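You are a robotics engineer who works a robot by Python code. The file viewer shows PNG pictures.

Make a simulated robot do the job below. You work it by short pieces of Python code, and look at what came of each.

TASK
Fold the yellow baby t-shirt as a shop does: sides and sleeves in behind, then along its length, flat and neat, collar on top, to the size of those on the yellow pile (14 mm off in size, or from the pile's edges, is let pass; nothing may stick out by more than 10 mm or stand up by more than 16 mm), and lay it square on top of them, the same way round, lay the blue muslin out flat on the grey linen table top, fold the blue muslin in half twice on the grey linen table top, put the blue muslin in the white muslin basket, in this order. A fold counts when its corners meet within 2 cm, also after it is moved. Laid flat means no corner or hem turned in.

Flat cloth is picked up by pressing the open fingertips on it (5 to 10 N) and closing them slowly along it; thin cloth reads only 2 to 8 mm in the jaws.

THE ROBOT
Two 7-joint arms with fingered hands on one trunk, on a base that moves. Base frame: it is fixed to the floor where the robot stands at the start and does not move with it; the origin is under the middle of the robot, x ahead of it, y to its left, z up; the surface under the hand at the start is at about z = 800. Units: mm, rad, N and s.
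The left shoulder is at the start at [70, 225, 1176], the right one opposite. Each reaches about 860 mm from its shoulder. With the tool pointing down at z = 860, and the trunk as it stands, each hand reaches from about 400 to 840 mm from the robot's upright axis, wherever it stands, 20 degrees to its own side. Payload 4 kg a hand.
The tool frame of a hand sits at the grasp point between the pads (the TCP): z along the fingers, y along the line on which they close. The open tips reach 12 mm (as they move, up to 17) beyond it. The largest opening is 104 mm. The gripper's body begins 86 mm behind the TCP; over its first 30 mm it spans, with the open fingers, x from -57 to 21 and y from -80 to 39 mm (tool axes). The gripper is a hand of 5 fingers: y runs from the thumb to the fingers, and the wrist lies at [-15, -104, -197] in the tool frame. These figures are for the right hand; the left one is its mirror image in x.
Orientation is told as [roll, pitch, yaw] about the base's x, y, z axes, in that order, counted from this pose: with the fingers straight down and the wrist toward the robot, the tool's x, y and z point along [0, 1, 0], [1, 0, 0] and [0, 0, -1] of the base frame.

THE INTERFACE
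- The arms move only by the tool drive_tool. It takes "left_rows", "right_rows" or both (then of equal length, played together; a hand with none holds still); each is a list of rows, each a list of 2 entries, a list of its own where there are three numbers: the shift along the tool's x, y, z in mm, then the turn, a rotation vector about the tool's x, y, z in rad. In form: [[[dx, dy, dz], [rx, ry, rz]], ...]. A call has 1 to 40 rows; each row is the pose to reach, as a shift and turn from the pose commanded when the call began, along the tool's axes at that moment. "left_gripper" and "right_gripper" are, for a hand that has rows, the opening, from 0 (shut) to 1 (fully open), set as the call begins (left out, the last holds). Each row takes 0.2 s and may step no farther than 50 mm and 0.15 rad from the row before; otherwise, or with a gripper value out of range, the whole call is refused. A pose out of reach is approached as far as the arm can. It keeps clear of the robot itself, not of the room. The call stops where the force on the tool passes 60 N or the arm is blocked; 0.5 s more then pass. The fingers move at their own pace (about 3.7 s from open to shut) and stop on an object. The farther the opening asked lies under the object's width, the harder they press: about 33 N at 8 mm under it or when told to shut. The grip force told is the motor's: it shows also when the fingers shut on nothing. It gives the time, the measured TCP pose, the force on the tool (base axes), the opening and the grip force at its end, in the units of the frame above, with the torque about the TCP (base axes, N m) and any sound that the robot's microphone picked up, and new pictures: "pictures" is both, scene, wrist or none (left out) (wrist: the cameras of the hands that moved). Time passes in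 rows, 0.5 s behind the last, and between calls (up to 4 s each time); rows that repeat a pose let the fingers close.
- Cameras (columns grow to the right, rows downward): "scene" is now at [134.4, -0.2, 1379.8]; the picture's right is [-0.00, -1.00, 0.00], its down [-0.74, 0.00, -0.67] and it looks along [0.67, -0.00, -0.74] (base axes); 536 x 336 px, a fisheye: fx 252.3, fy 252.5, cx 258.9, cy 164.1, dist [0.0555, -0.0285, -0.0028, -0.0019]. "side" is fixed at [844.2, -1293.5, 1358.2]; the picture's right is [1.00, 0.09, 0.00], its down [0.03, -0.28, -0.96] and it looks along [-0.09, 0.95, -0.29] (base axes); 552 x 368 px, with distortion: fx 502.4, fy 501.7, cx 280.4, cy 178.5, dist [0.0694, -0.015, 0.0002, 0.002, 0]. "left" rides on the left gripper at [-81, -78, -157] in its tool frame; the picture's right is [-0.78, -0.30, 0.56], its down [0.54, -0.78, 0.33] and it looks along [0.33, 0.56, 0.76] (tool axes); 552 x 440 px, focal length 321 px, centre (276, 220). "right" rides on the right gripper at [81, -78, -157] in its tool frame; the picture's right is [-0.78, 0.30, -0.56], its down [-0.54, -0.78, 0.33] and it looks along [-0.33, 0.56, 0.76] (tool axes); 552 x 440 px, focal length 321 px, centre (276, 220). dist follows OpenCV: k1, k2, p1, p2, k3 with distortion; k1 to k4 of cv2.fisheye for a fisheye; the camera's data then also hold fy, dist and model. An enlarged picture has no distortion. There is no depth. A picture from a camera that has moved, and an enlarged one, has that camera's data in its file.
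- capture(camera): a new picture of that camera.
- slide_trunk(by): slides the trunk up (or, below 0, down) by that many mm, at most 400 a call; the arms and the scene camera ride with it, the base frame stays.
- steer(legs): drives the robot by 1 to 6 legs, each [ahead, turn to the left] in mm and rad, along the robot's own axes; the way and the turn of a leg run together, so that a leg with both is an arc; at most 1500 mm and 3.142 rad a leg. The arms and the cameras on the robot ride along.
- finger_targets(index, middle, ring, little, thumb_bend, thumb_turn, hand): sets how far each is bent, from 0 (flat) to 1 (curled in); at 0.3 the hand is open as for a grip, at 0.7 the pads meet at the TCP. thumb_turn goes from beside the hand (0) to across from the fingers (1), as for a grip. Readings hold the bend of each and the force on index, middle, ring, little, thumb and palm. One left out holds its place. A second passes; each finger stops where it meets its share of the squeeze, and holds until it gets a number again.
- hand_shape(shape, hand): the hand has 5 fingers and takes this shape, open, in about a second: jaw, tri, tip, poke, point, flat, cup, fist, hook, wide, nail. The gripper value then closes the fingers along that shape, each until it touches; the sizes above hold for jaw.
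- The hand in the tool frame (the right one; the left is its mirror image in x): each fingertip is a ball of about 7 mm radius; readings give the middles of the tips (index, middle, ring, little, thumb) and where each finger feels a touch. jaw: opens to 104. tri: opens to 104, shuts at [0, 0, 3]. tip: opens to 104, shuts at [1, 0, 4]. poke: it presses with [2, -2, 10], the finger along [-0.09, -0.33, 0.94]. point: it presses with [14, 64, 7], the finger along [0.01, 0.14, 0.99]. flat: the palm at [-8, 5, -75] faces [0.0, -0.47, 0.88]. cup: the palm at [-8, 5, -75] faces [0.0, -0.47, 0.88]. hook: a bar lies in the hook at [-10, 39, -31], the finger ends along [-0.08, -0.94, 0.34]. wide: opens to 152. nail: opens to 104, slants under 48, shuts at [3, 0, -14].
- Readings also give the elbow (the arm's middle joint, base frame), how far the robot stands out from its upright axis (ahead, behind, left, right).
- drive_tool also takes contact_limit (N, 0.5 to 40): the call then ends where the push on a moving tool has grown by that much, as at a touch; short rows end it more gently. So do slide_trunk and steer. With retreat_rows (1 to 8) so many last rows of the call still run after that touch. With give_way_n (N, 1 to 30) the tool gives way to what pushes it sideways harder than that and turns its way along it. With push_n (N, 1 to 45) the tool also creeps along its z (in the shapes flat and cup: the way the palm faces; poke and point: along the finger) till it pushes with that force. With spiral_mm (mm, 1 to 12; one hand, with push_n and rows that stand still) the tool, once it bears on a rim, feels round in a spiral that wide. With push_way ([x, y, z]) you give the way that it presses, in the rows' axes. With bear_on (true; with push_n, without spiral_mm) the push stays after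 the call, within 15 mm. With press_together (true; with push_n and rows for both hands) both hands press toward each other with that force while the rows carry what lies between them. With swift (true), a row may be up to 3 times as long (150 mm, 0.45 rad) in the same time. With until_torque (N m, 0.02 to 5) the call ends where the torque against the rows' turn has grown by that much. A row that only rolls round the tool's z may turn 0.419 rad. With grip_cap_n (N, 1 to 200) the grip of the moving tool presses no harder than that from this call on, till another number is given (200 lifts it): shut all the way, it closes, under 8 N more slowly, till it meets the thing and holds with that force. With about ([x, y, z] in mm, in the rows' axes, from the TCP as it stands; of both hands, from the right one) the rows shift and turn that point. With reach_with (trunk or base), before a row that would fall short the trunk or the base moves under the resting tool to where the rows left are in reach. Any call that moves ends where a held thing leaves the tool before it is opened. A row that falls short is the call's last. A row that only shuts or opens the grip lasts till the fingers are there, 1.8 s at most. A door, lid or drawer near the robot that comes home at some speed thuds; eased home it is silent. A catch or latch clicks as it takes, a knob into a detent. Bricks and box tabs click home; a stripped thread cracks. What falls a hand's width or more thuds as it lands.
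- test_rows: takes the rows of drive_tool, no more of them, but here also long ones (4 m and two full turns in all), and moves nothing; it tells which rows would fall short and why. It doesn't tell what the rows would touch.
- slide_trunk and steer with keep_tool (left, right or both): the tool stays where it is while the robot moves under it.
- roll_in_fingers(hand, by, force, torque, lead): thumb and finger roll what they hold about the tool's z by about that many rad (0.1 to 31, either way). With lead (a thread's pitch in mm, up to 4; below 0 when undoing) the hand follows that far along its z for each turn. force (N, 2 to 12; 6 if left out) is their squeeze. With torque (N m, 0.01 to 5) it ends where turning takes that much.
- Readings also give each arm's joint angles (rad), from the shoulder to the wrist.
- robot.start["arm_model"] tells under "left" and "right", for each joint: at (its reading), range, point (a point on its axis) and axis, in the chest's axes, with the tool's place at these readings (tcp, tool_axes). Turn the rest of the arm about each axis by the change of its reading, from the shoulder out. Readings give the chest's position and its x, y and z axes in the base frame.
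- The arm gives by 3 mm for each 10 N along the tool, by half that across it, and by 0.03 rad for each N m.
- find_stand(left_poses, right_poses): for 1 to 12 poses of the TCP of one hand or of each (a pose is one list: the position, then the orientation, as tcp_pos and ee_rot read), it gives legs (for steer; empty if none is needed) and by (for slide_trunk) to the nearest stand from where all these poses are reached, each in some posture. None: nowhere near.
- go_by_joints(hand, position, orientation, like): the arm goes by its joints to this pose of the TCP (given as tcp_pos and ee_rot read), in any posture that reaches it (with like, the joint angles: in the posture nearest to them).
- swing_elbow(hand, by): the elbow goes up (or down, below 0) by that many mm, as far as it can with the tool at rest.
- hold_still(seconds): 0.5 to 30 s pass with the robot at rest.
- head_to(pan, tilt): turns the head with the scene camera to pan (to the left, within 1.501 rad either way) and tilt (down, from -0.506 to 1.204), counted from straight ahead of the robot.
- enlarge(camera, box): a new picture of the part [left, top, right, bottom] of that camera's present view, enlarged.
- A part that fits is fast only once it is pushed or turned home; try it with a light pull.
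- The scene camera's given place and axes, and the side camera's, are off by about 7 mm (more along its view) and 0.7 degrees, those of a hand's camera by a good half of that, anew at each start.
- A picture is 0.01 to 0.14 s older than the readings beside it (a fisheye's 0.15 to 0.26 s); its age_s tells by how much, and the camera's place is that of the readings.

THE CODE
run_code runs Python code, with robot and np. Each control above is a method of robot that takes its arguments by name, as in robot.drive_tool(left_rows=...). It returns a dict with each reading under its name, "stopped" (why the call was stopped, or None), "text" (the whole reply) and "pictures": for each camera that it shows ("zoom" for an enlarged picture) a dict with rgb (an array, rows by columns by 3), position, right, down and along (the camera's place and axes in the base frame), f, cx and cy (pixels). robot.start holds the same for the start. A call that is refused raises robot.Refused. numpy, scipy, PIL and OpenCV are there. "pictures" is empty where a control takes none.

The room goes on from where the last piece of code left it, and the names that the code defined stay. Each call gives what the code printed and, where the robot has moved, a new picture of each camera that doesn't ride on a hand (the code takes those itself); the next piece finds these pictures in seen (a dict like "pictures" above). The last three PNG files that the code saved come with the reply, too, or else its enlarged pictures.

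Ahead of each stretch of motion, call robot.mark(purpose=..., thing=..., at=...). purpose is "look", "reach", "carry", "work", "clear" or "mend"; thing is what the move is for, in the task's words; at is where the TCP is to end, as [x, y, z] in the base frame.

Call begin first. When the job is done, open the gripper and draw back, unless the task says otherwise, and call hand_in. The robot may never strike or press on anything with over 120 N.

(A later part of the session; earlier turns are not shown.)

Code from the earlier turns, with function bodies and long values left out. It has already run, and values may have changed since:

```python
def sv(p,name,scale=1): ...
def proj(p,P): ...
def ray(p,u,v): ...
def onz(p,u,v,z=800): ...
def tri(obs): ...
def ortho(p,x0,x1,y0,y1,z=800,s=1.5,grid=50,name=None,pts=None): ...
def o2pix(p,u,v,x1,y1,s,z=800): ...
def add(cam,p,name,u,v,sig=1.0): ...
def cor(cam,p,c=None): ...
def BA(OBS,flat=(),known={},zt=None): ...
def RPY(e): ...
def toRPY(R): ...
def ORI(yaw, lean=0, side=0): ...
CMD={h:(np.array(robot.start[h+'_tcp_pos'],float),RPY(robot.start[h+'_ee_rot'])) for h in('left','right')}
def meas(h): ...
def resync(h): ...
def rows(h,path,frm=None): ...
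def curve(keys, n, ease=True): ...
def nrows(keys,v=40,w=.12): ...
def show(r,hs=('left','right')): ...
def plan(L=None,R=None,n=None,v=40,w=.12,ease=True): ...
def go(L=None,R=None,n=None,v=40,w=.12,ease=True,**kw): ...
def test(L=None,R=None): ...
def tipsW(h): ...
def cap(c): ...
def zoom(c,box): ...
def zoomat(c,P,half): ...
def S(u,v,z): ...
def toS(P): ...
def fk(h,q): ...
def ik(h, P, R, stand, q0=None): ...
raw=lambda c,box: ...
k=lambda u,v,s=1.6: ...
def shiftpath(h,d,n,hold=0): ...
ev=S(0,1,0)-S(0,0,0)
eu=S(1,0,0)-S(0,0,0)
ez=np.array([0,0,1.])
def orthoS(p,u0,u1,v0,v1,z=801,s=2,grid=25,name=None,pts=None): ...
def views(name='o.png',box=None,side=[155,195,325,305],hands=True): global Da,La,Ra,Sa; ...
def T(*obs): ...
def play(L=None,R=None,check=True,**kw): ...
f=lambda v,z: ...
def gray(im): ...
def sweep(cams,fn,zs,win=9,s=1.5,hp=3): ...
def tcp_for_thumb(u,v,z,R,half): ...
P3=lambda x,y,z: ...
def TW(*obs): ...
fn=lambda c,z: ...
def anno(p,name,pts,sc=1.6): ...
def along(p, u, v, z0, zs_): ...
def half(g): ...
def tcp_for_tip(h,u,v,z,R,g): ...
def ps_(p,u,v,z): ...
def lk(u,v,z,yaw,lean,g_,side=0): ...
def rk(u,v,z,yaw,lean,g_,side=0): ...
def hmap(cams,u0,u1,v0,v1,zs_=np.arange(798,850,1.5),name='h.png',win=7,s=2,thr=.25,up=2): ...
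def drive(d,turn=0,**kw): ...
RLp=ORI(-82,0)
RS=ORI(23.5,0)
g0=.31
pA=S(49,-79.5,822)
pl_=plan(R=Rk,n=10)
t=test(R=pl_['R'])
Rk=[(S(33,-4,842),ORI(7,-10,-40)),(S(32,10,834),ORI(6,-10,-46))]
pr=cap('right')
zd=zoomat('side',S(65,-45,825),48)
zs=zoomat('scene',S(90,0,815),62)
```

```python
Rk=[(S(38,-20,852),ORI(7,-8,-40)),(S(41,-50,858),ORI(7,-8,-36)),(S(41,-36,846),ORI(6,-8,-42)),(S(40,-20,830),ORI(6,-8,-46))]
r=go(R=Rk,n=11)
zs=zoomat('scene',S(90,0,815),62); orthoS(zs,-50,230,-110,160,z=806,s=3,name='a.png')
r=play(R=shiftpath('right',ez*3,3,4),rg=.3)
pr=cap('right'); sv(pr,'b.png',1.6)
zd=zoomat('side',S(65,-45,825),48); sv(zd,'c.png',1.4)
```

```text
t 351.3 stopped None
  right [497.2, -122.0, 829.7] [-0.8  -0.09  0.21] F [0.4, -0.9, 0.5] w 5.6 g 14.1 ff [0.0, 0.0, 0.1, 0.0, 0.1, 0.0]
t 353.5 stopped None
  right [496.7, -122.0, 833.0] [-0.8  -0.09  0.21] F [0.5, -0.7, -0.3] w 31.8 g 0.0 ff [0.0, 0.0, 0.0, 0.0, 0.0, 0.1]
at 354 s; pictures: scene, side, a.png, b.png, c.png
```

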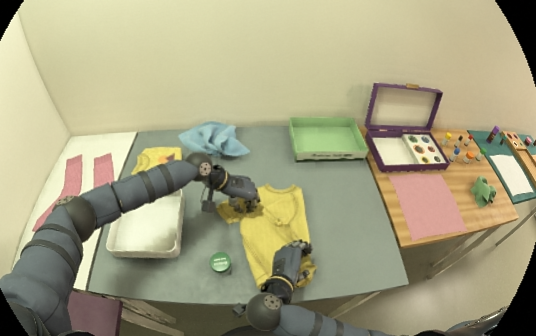

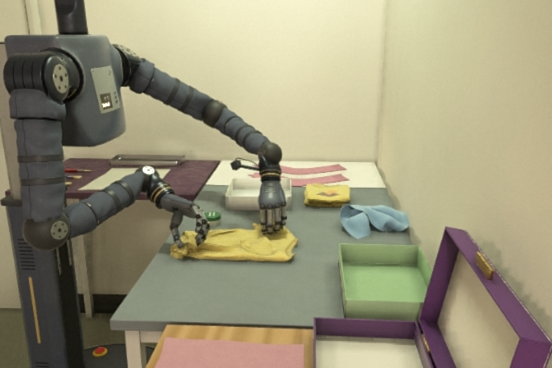

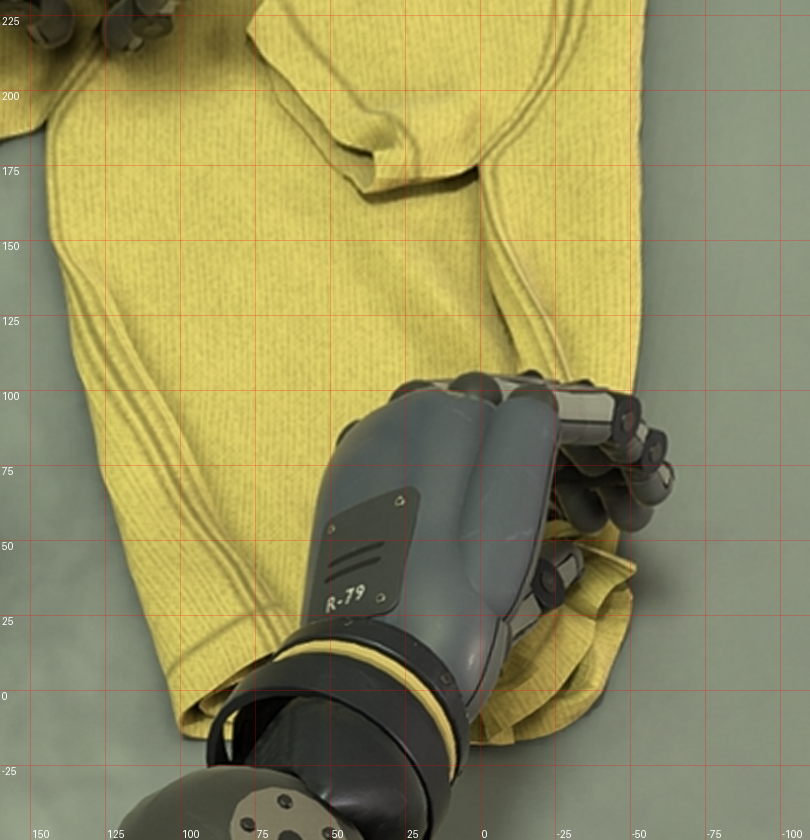

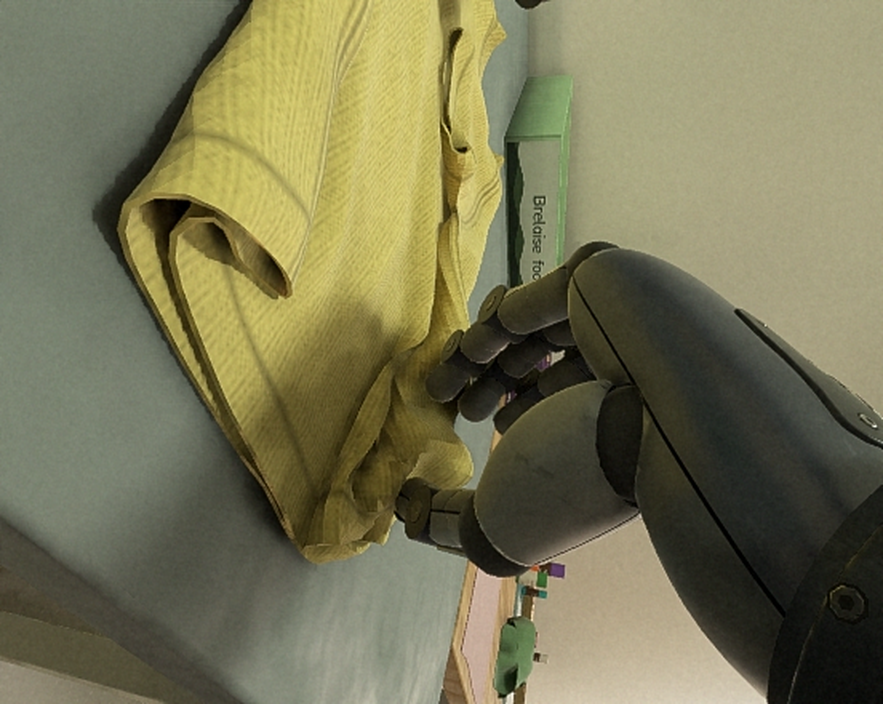

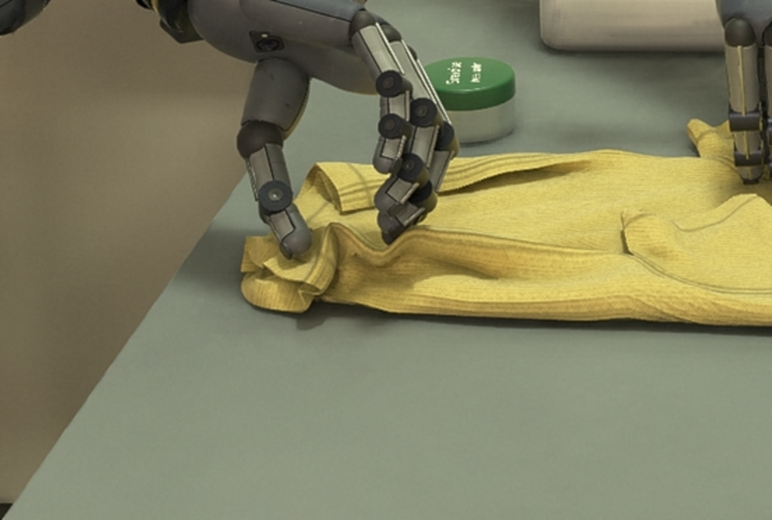

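```python
Rk=[(S(40,-14,865),ORI(10,-8,-38)),(S(45,-70,885),ORI(40,-12,-15)),(S(45,-135,872),ORI(80,-25,0))]
robot.mark(purpose='clear',thing='yellow baby t-shirt',at=list(map(float,Rk[-1][0])))
r=go(R=Rk,rg=.25)
zs=zoomat('scene',S(90,0,815),62); orthoS(zs,-50,230,-110,160,z=810,s=3,name='a.png')
pr=zoomat('right',S(45,-35,815),110); sv(pr,'b.png',1.6)
zd=zoomat('side',S(65,-45,825),42); sv(zd,'c.png',1.4)
```

```text
t 355.0 stopped stopped in row 3 (right hand): the held thing left the tool; the commanded pose is now the measured one
  right [496.6, -116.3, 860.2] [-0.7  -0.1   0.25] F [1.7, -1.8, -0.3] w 23.1 g 0.0 ff [0.0, 0.0, 0.0, 0.1, 0.0, 0.0]
at 355 s; pictures: scene, side, a.png, b.png, c.png
```

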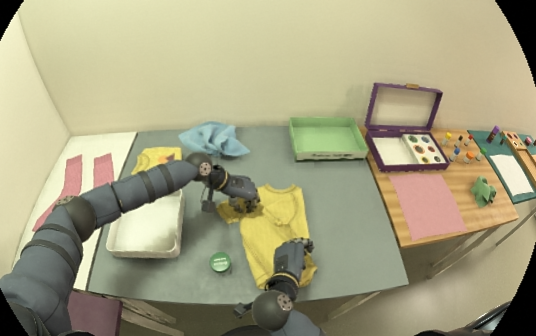

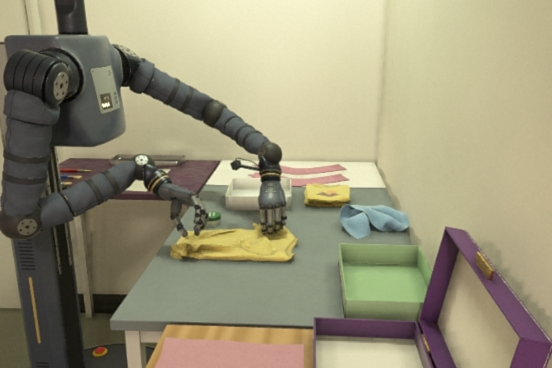

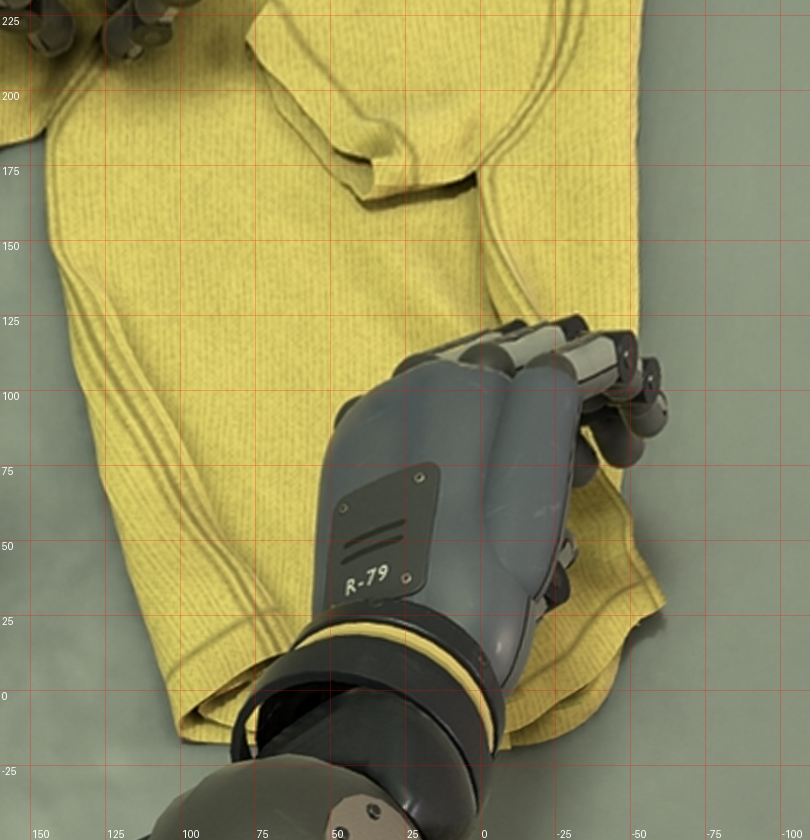

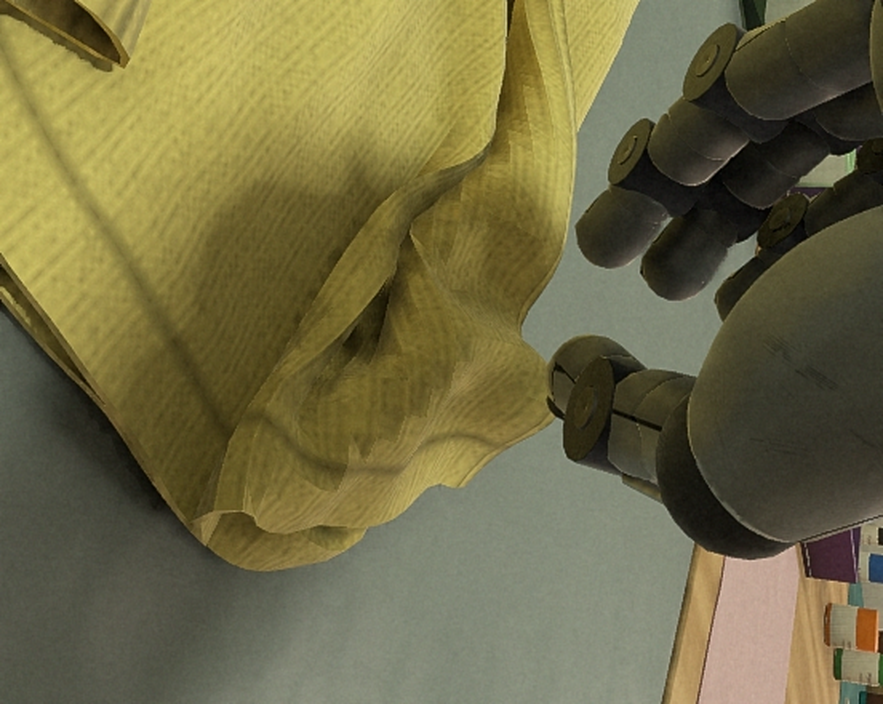

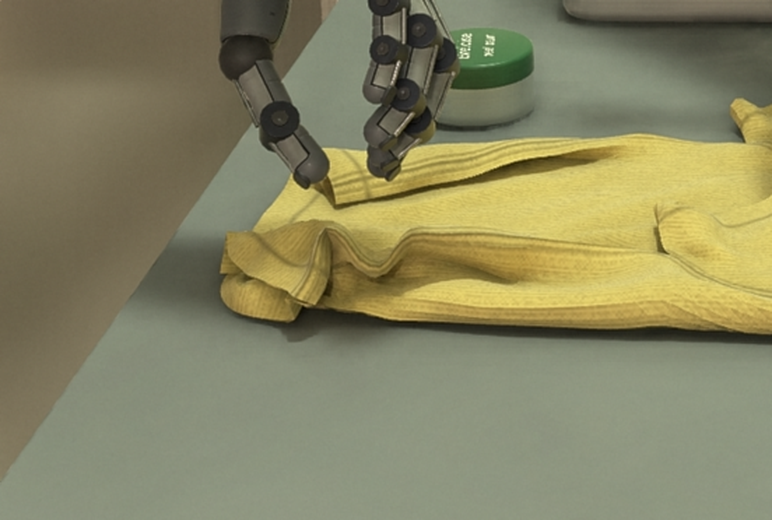

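```python
Rk=[(S(42,-60,882),ORI(36,-12,-18)),(S(30,-125,868),ORI(80,-25,0))]
robot.mark(purpose='reach',thing='yellow baby t-shirt',at=list(map(float,Rk[-1][0])))
r=go(R=Rk)
zs=zoomat('scene',S(60,-10,815),48); orthoS(zs,-40,170,-100,100,z=815,s=4,name='a.png')
pr=zoomat('right',S(35,-35,815),95); sv(pr,'b.png',1.6)
zd=zoomat('side',S(45,-45,820),32); sv(zd,'c.png',1.4)
```

```text
t 359.2 stopped None
  right [491.8, -228.0, 867.2] [-0.   -0.44  1.4 ] F [0.5, -1.2, -0.8] w 24.1 g 0.2 ff [0.0, 0.0, 0.0, 0.1, 0.1, 0.1]
at 359 s; pictures: scene, side, a.png, b.png, c.png
```

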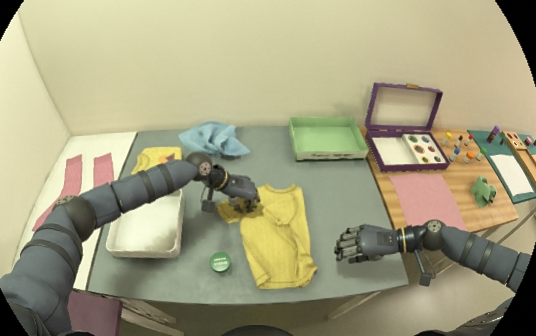

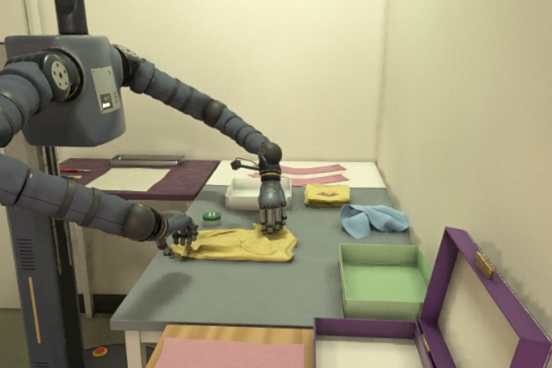

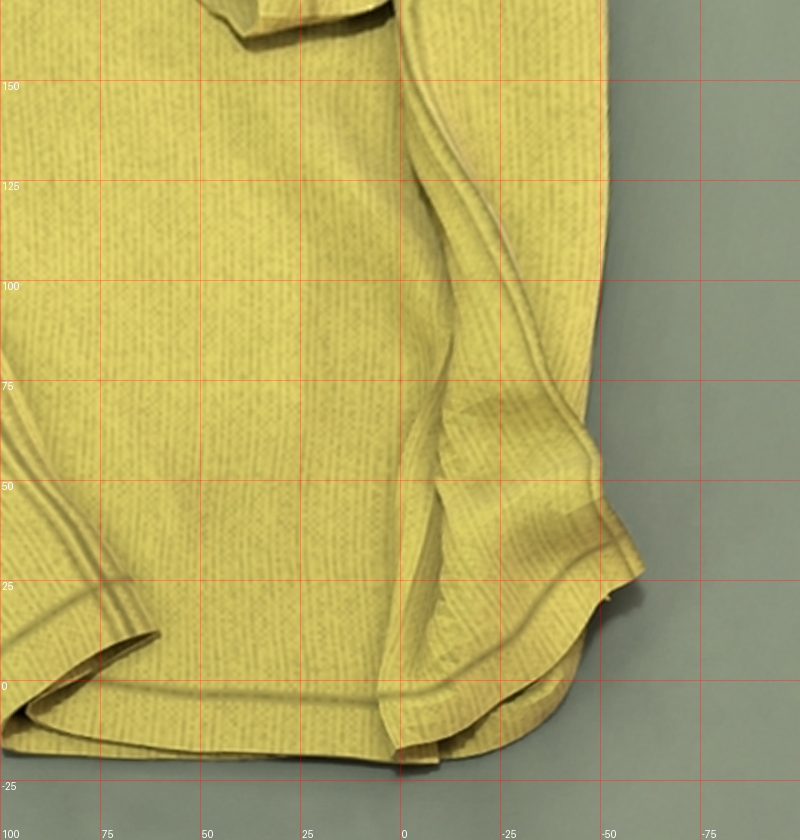

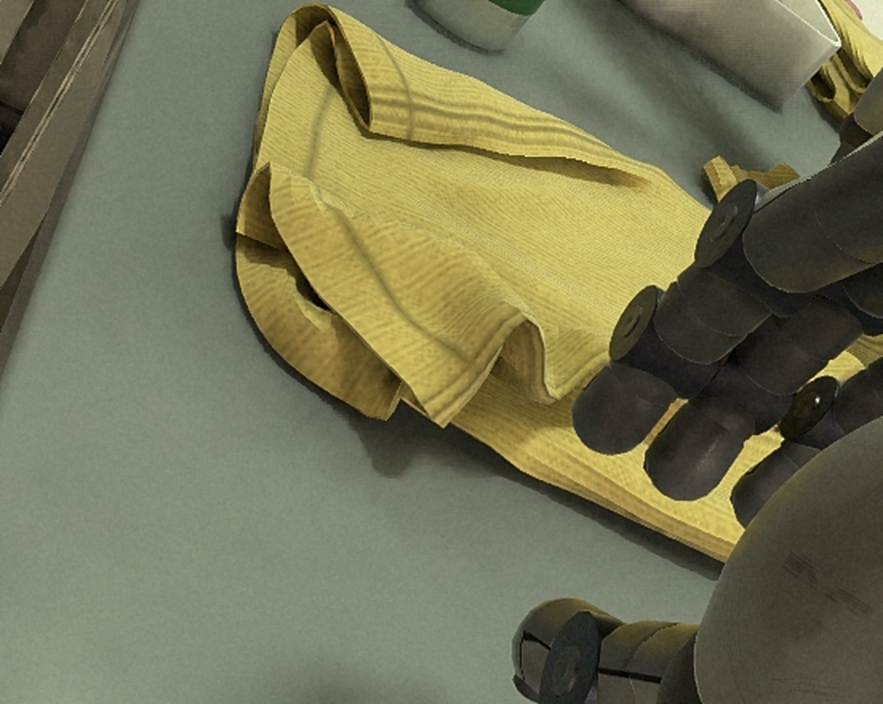

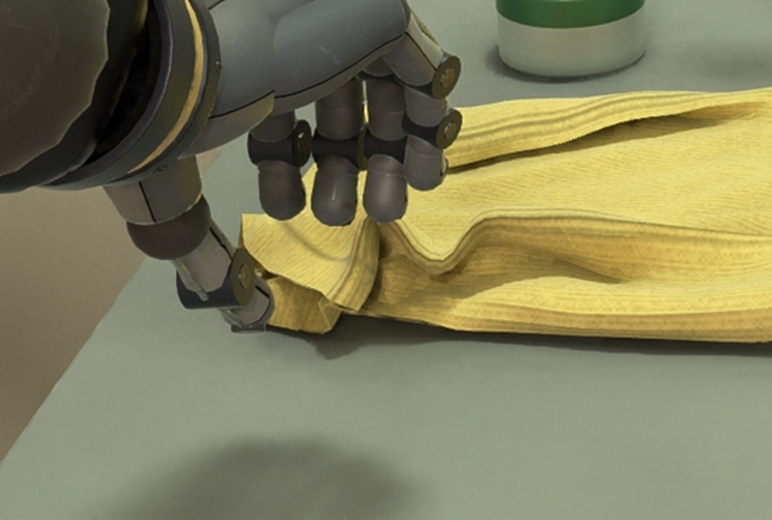

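```python
print('corner',T(ps_(zs,27,-61,815),(pr,443,426,1.6),(zd,356,309,1.4)))
print('arch',T((pr,527,316,1.6),(zd,375,216,1.4)))
print('dip',T((pr,552,402,1.6),(zd,437,274,1.4)))
print('band',T(ps_(zs,34,-55,815),(pr,470,362,1.6)))
print('inner peak',T(ps_(zs,-17,1,815),(pr,268,163,1.6),(zd,243,214,1.4)))
print('outer low',T(ps_(zs,20,-52,815),(pr,388,417,1.6),(zd,327,333,1.4)))
```

```text
corner (array([ 33.5, -60.2, 812.3]), array([5.7, 2.7, 4.2]))
arch (array([ 41.2, -41.9, 837.1]), array([2.2, 2.2]))
dip (array([ 60.8, -44.9, 819.7]), array([2.5, 2.5]))
band (array([ 31.1, -52.2, 828.4]), array([1.5, 1.5]))
inner peak (array([-15.5,   1.5, 815.2]), array([1.6, 1.1, 1.3]))
outer low (array([ 25.7, -54.2, 802.5]), array([2. , 2.9, 2.3]))
at 359 s; pictures: none, as the robot has not moved
```

```python
print('corner s+r',T(ps_(zs,27,-61,815),(pr,443,426,1.6)))
print('corner r+d',T((pr,443,426,1.6),(zd,356,309,1.4)))
print('corner s+d',T(ps_(zs,27,-61,815),(zd,356,309,1.4)))
print('left flap corner s+r',T(ps_(zs,12,60,815),(pr,369,130,1.6)))
```

```text
corner s+r (array([ 29.9, -61.7, 816.3]), array([3.2, 3.2]))
corner r+d (array([ 36.9, -55.4, 810.2]), array([0.9, 0.9]))
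corner s+d (array([ 33.2, -60.9, 810.2]), array([4.7, 4.7]))
left flap corner s+r (array([ 16.1,  59.1, 805.4]), array([1.2, 1.2]))
at 359 s; pictures: none, as the robot has not moved
```

```python
RS=ORI(91,-35); g0=.25
pA=tcp_for_thumb(45,-76,828,RS,half(g0)); pB=tcp_for_thumb(45,-40,826,RS,half(g0)); pC=tcp_for_thumb(45,-39,826,RS,7.5)
robot.mark(purpose='reach',thing='yellow baby t-shirt',at=list(map(float,pC)))
r=go(R=[(pA,RS),(pB,RS)],n=8)
pr=zoomat('right',CMD['right'][0]-ez*10,130); sv(pr,'a.png',1.4)
zd=zoomat('side',S(45,-45,825),32); sv(zd,'c.png',1.4)
```

```text
t 361.2 stopped None
  right [503.5, -126.7, 839.6] [ 0.   -0.61  1.59] F [-0.8, -2.2, -0.6] w 24.1 g 0.1 ff [0.0, 0.0, 0.1, 0.0, 0.1, 0.1]
at 361 s; pictures: scene, side, a.png, c.png
```

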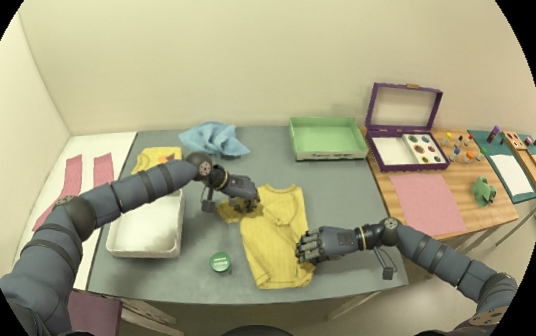

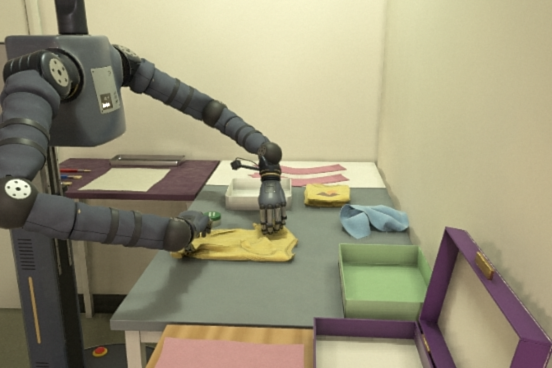

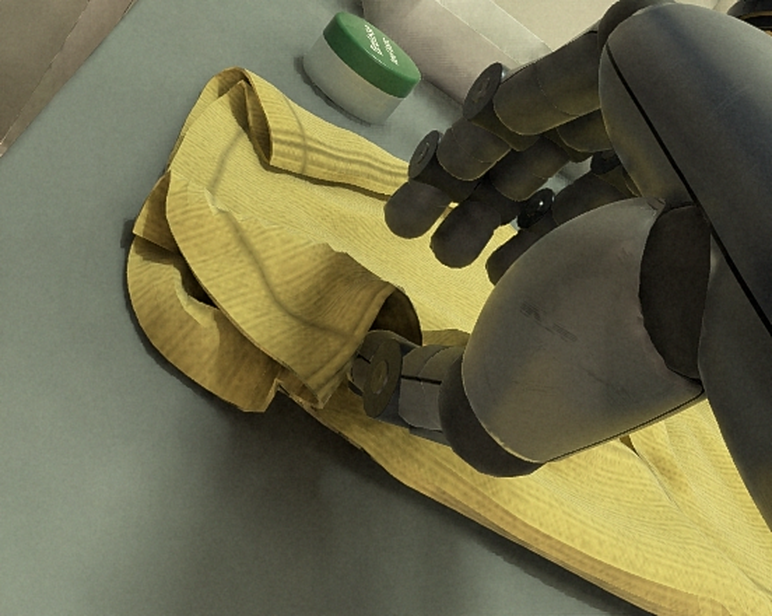

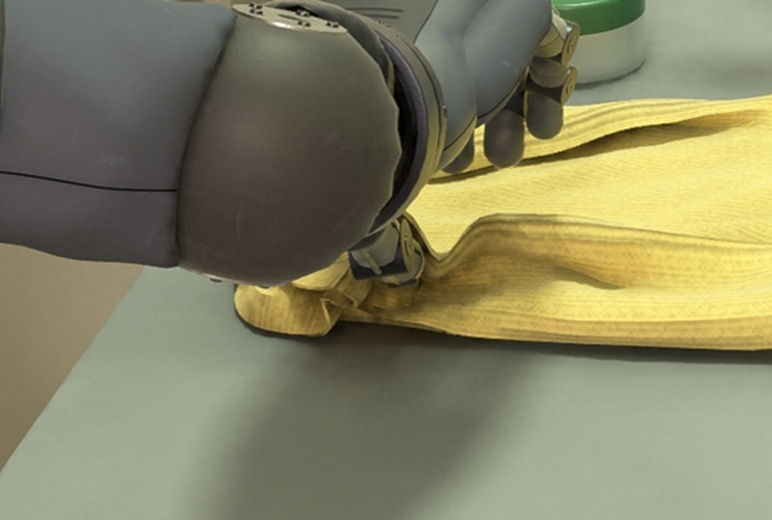

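```python
pC=tcp_for_thumb(44,-34,827,RS,7.5); p0=CMD['right'][0]
path=[(p0+ev*4,RS)]+[(p0+ev*4+(pC-p0-ev*4)*min(1,(i+1)/5),RS) for i in range(7)]
r=play(R=path,rg=0,grip_cap_n=10)
pr=zoomat('right',CMD['right'][0]-ez*10,130); sv(pr,'a.png',1.4)
robot.mark(purpose='work',thing='yellow baby t-shirt',at=list(map(float,S(14,-8,824))))
r=go(R=[(S(36,-38,848),ORI(91,-22)),(S(22,-44,856),ORI(91,-6))],n=6)
pr=zoomat('right',CMD['right'][0]-ez*20,160); sv(pr,'b.png',1.4)
zd=zoomat('side',S(45,-45,830),40); sv(zd,'c.png',1.4)
```

```text
t 363.2 stopped None
  right [501.8, -131.8, 833.8] [ 0.   -0.61  1.59] F [1.2, -1.2, -0.2] w 0.0 g 9.7 ff [0.0, 0.0, 0.0, 0.0, 0.1, 0.0]
t 364.8 stopped None
  right [480.5, -147.1, 855.8] [ 0.   -0.1   1.59] F [0.5, -1.3, -1.3] w 0.0 g 10.0 ff [0.1, 0.1, 0.0, 0.0, 0.1, 0.0]
at 365 s; pictures: scene, side, a.png, b.png, c.png
```

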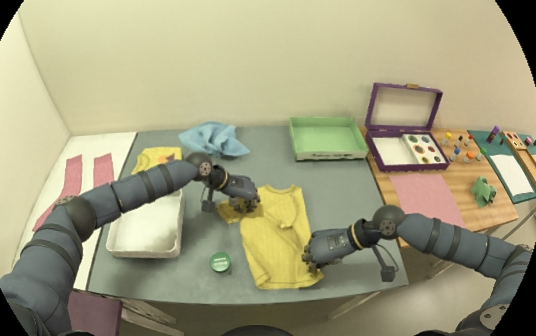

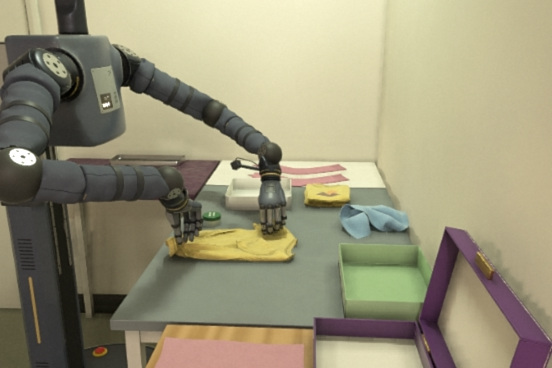

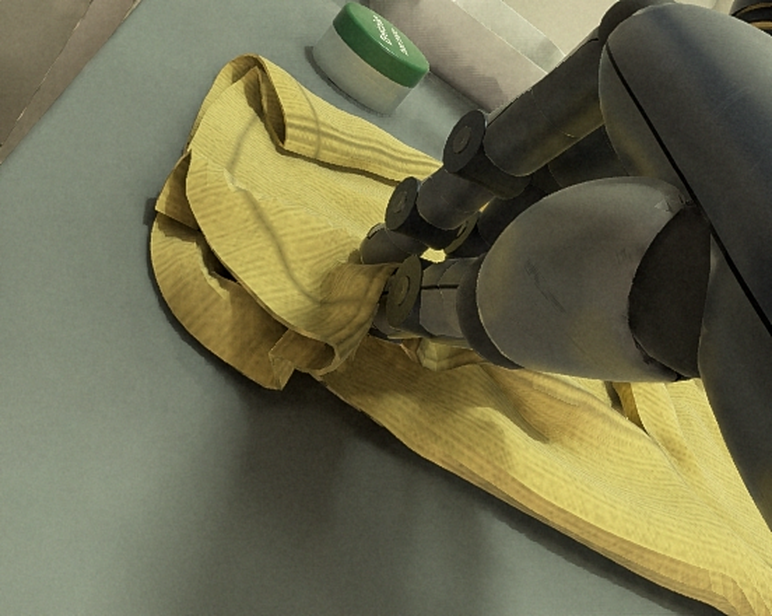

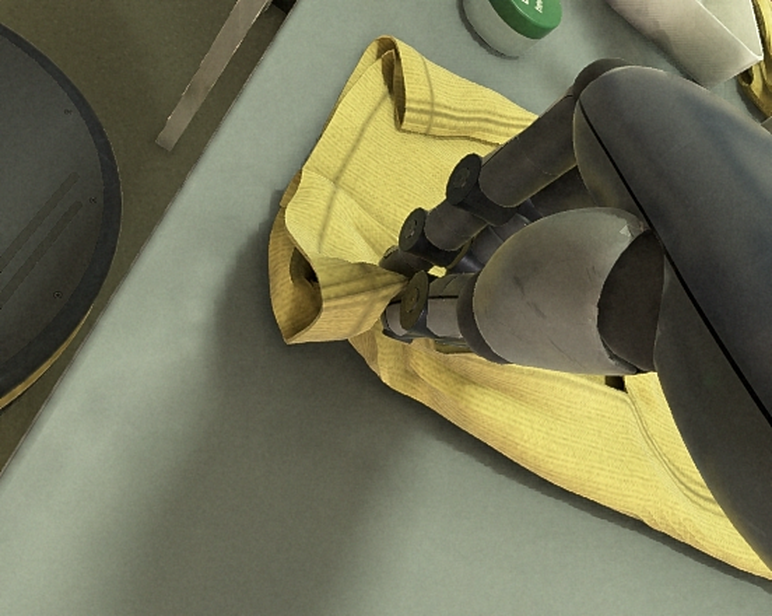

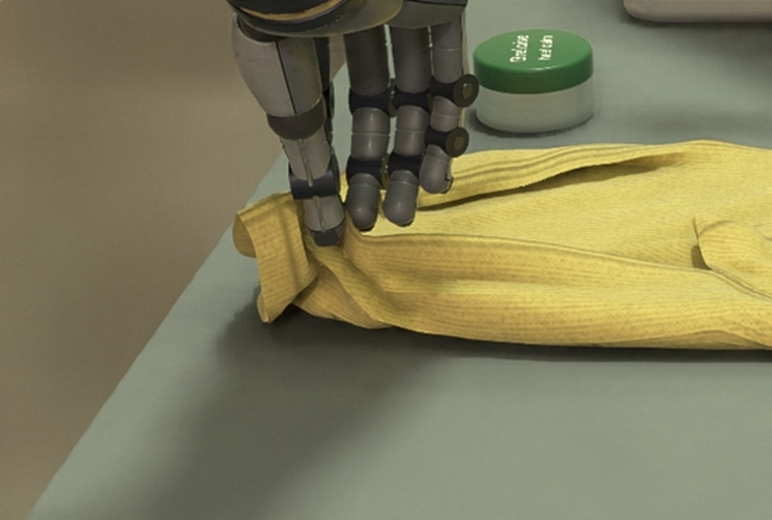

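```python
r=go(R=[(S(19,-26,848),ORI(90,14)),(S(18,-6,827),ORI(89,32))],n=7)
pr=zoomat('right',CMD['right'][0]-ez*10,190); sv(pr,'b.png',1.4)
zd=zoomat('side',S(65,-45,820),48); sv(zd,'c.png',1.4)
zs=zoomat('scene',S(90,0,815),62); orthoS(zs,-50,230,-110,160,z=808,s=3,name='a.png')
```

```text
t 367.0 stopped None
  right [475.7, -108.5, 826.3] [0.   0.56 1.56] F [0.5, -0.1, 0.3] w 0.0 g 9.6 ff [0.0, 0.0, 0.1, 0.0, 0.0, 0.0]
at 367 s; pictures: scene, side, b.png, c.png, a.png
```

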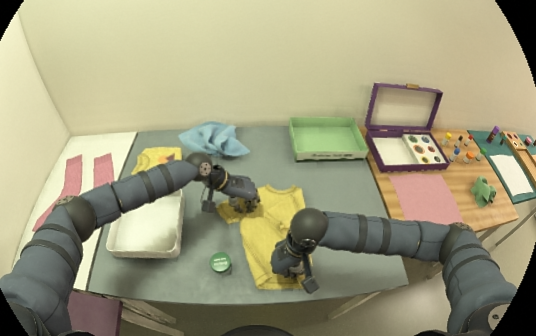

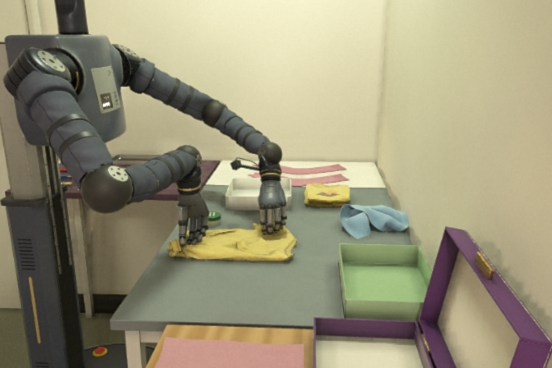

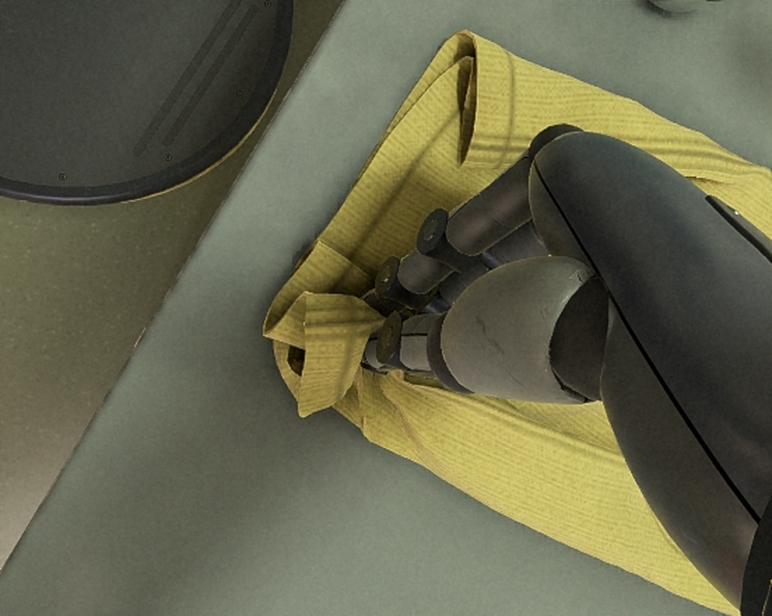

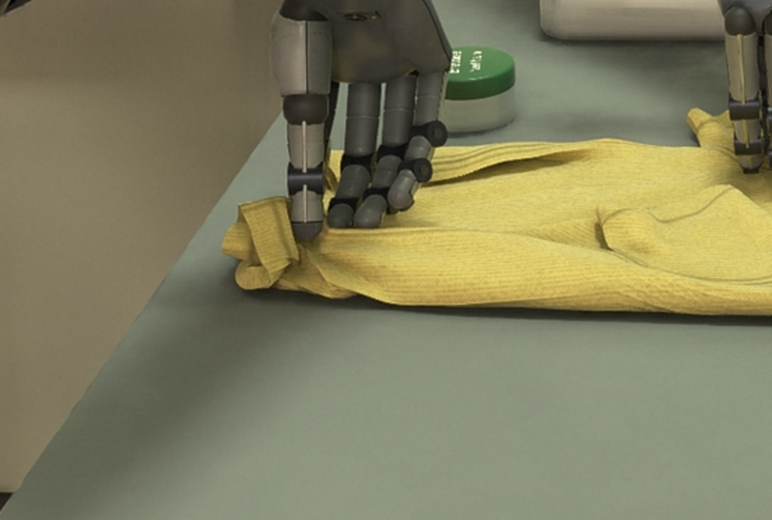

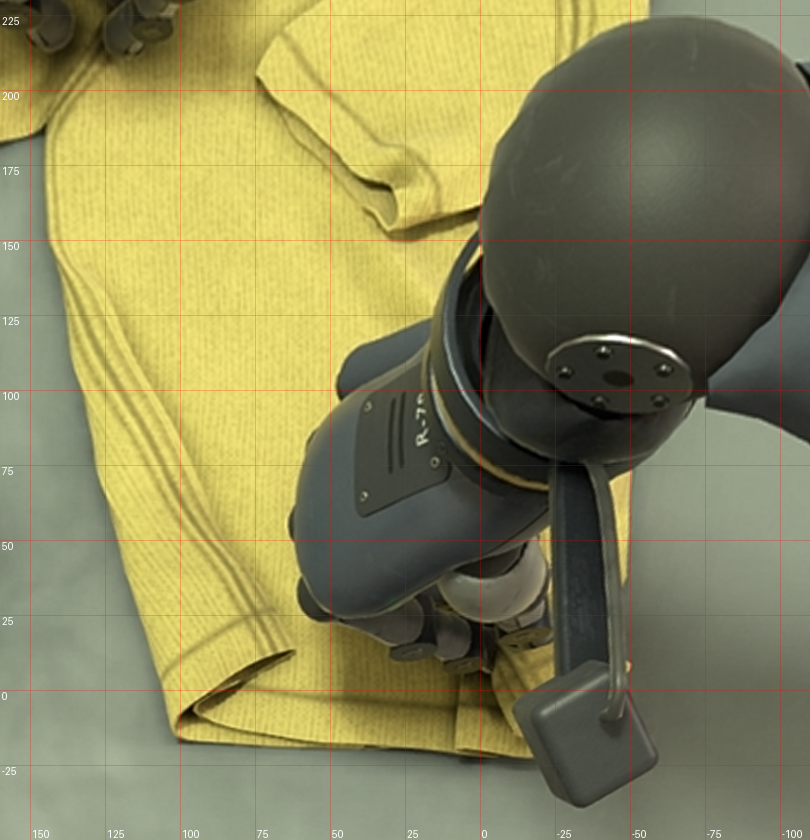

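```python
r=play(R=shiftpath('right',ev*9+ez*2,3,1),rg=.15)
Rk=[(S(20,14,836),ORI(89,28)),(S(24,10,868),ORI(88,16)),(S(30,-70,885),ORI(84,-5)),(S(25,-120,870),ORI(82,-15))]
robot.mark(purpose='clear',thing='yellow baby t-shirt',at=list(map(float,Rk[-1][0])))
r=go(R=Rk)
zs=zoomat('scene',S(150,15,815),95); orthoS(zs,-70,370,-140,230,z=806,s=2.2,name='a.png')
pr=zoomat('right',S(25,-25,815),95); sv(pr,'b.png',1.6)
zd=zoomat('side',S(150,-20,815),80); sv(zd,'c.png',1.6)
```

```text
t 367.9 stopped None
  right [474.8, -100.1, 828.2] [0.   0.56 1.56] F [-0.5, -1.3, -0.4] w 15.0 g 0.0 ff [0.0, 0.0, 0.1, 0.0, 0.0, 0.0]
t 371.3 stopped None
  right [485.6, -222.2, 869.9] [-0.   -0.26  1.43] F [0.9, -0.9, -0.7] w 14.7 g 0.1 ff [0.0, 0.0, 0.0, 0.1, 0.0, 0.1]
at 371 s; pictures: scene, side, a.png, b.png, c.png
```

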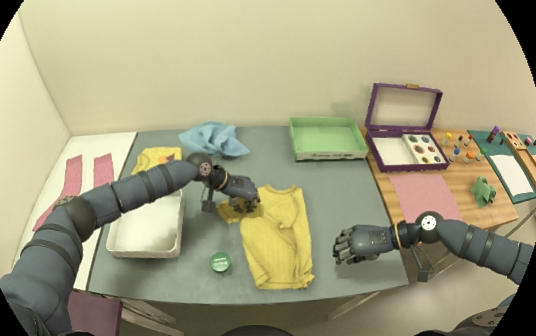

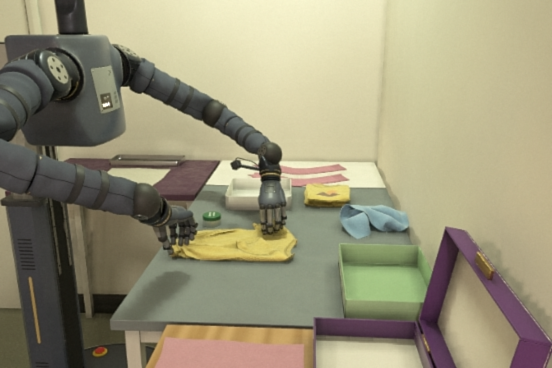

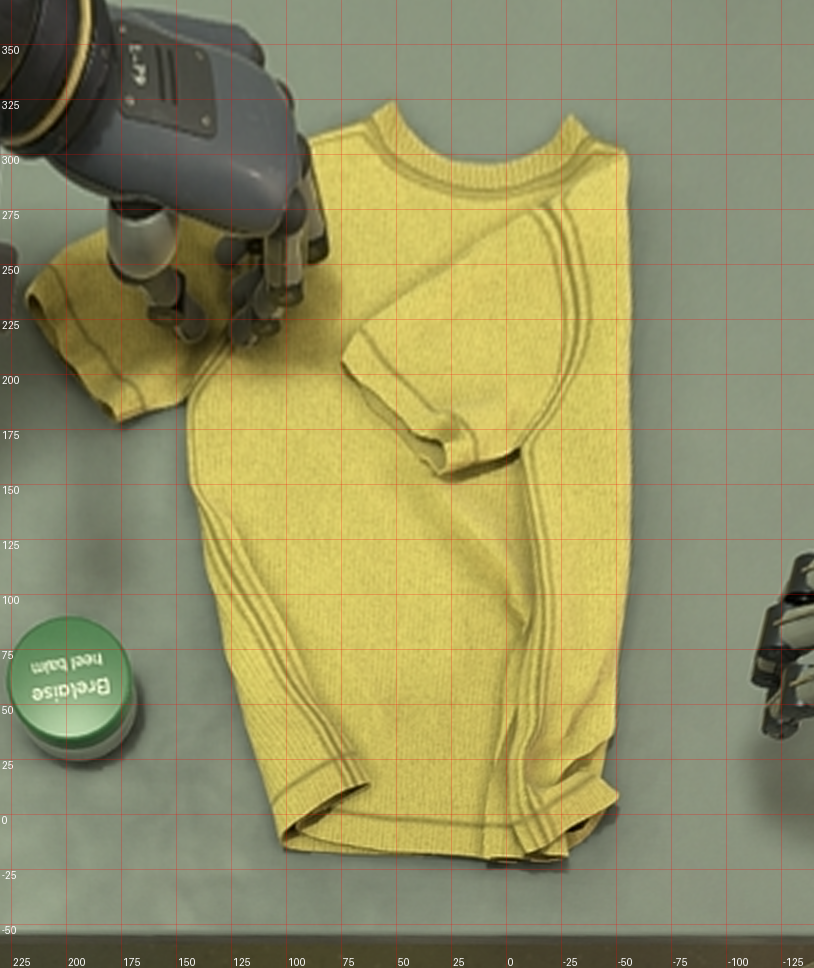

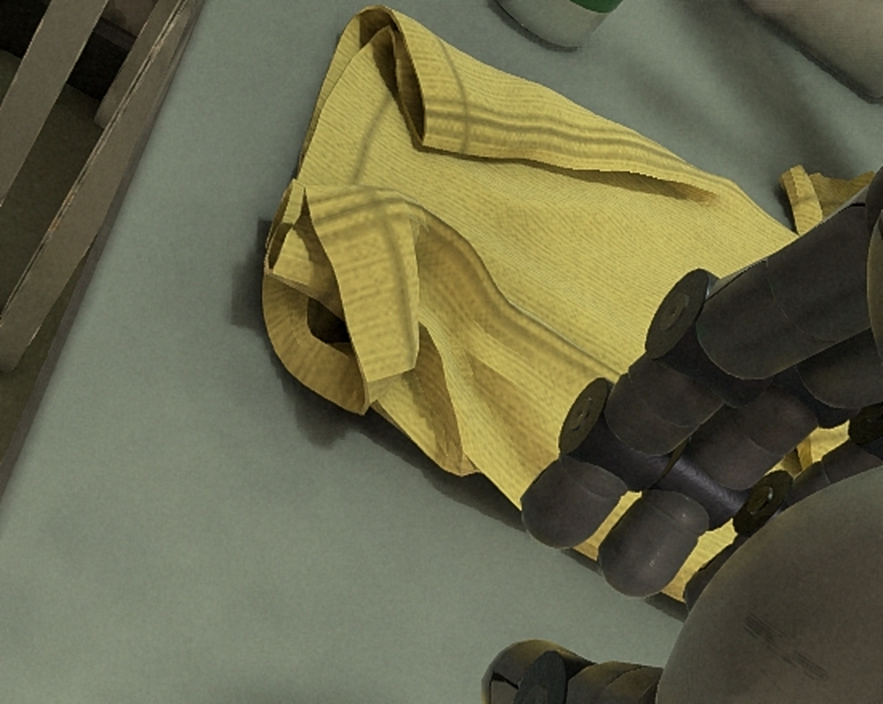

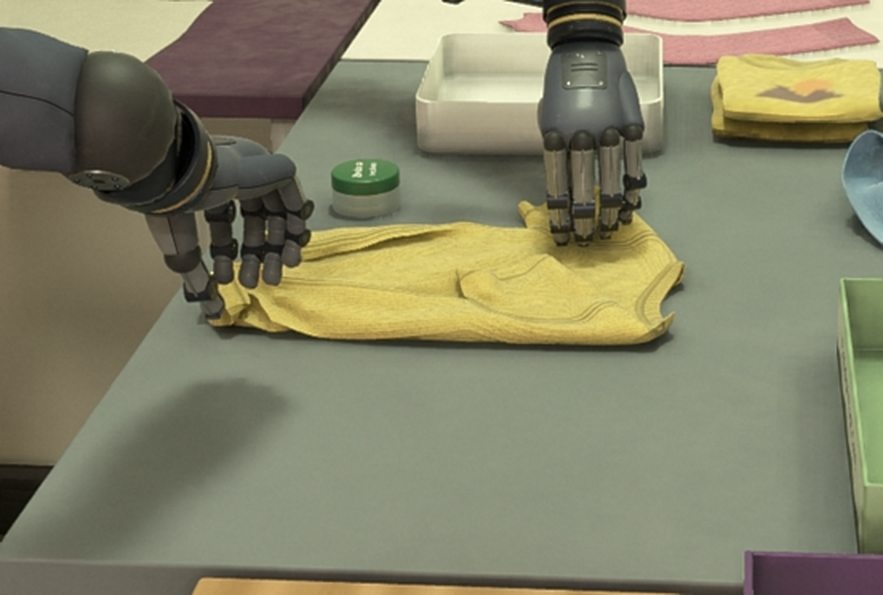

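```python
RI=ORI(88,0)
Rk=[(S(120,-70,875),ORI(86,-5)),(S(212,-18,850),RI),(S(214,-18,828),RI),(S(214,-18,815.5),RI)]
robot.mark(purpose='work',thing='yellow baby t-shirt',at=list(map(float,S(232,-19,815.5))))
r=go(R=Rk,n=12)
r=go(R=[(S(232,-19,815.5),RI)],n=4)
Rk=[(S(232,-19,845),RI),(S(200,-130,890),ORI(80,-10))]
Lk=[(S(225,132,840),RLp),(S(222,225,885),ORI(-70,-12))]
robot.mark(purpose='reach',thing='yellow baby t-shirt',at=list(map(float,Lk[-1][0])))
r=go(L=Lk,R=Rk,n=9,lg=.25)
zs=zoomat('scene',S(150,35,815),95); orthoS(zs,-70,370,-140,260,z=806,s=2.2,name='a.png')
pl=zoomat('left',S(210,190,810),120); sv(pl,'b.png',1.6)
```

```text
t 374.1 stopped None
  right [671.0, -113.6, 815.5] [ 0.   -0.    1.54] F [-1.1, -1.2, 2.8] w 14.7 g 0.1 ff [0.1, 0.0, 0.0, 0.0, 0.1, 0.0]
t 375.5 stopped None
  right [688.5, -114.2, 815.7] [ 0.   -0.    1.54] F [-1.2, -1.6, 1.0] w 15.4 g 0.0 ff [0.1, 0.0, 0.0, 0.0, 0.0, 0.0]
t 377.1 stopped stopped in row 3 (right hand): the held thing left the tool; the commanded pose is now the measured one
  left [676.5, 37.1, 842.5] [ 0.   -0.01 -1.42] F [1.5, -1.6, 1.5] w 28.3 g 0.1 ff [0.0, 0.1, 0.0, 0.0, 0.0, 0.1]
  right [688.1, -115.8, 847.7] [ 0.   -0.01  1.53] F [0.4, -1.2, -0.5] w 14.0 g 0.0 ff [0.0, 0.1, 0.1, 0.0, 0.0, 0.0]
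at 377 s; pictures: scene, side, a.png, b.png
```

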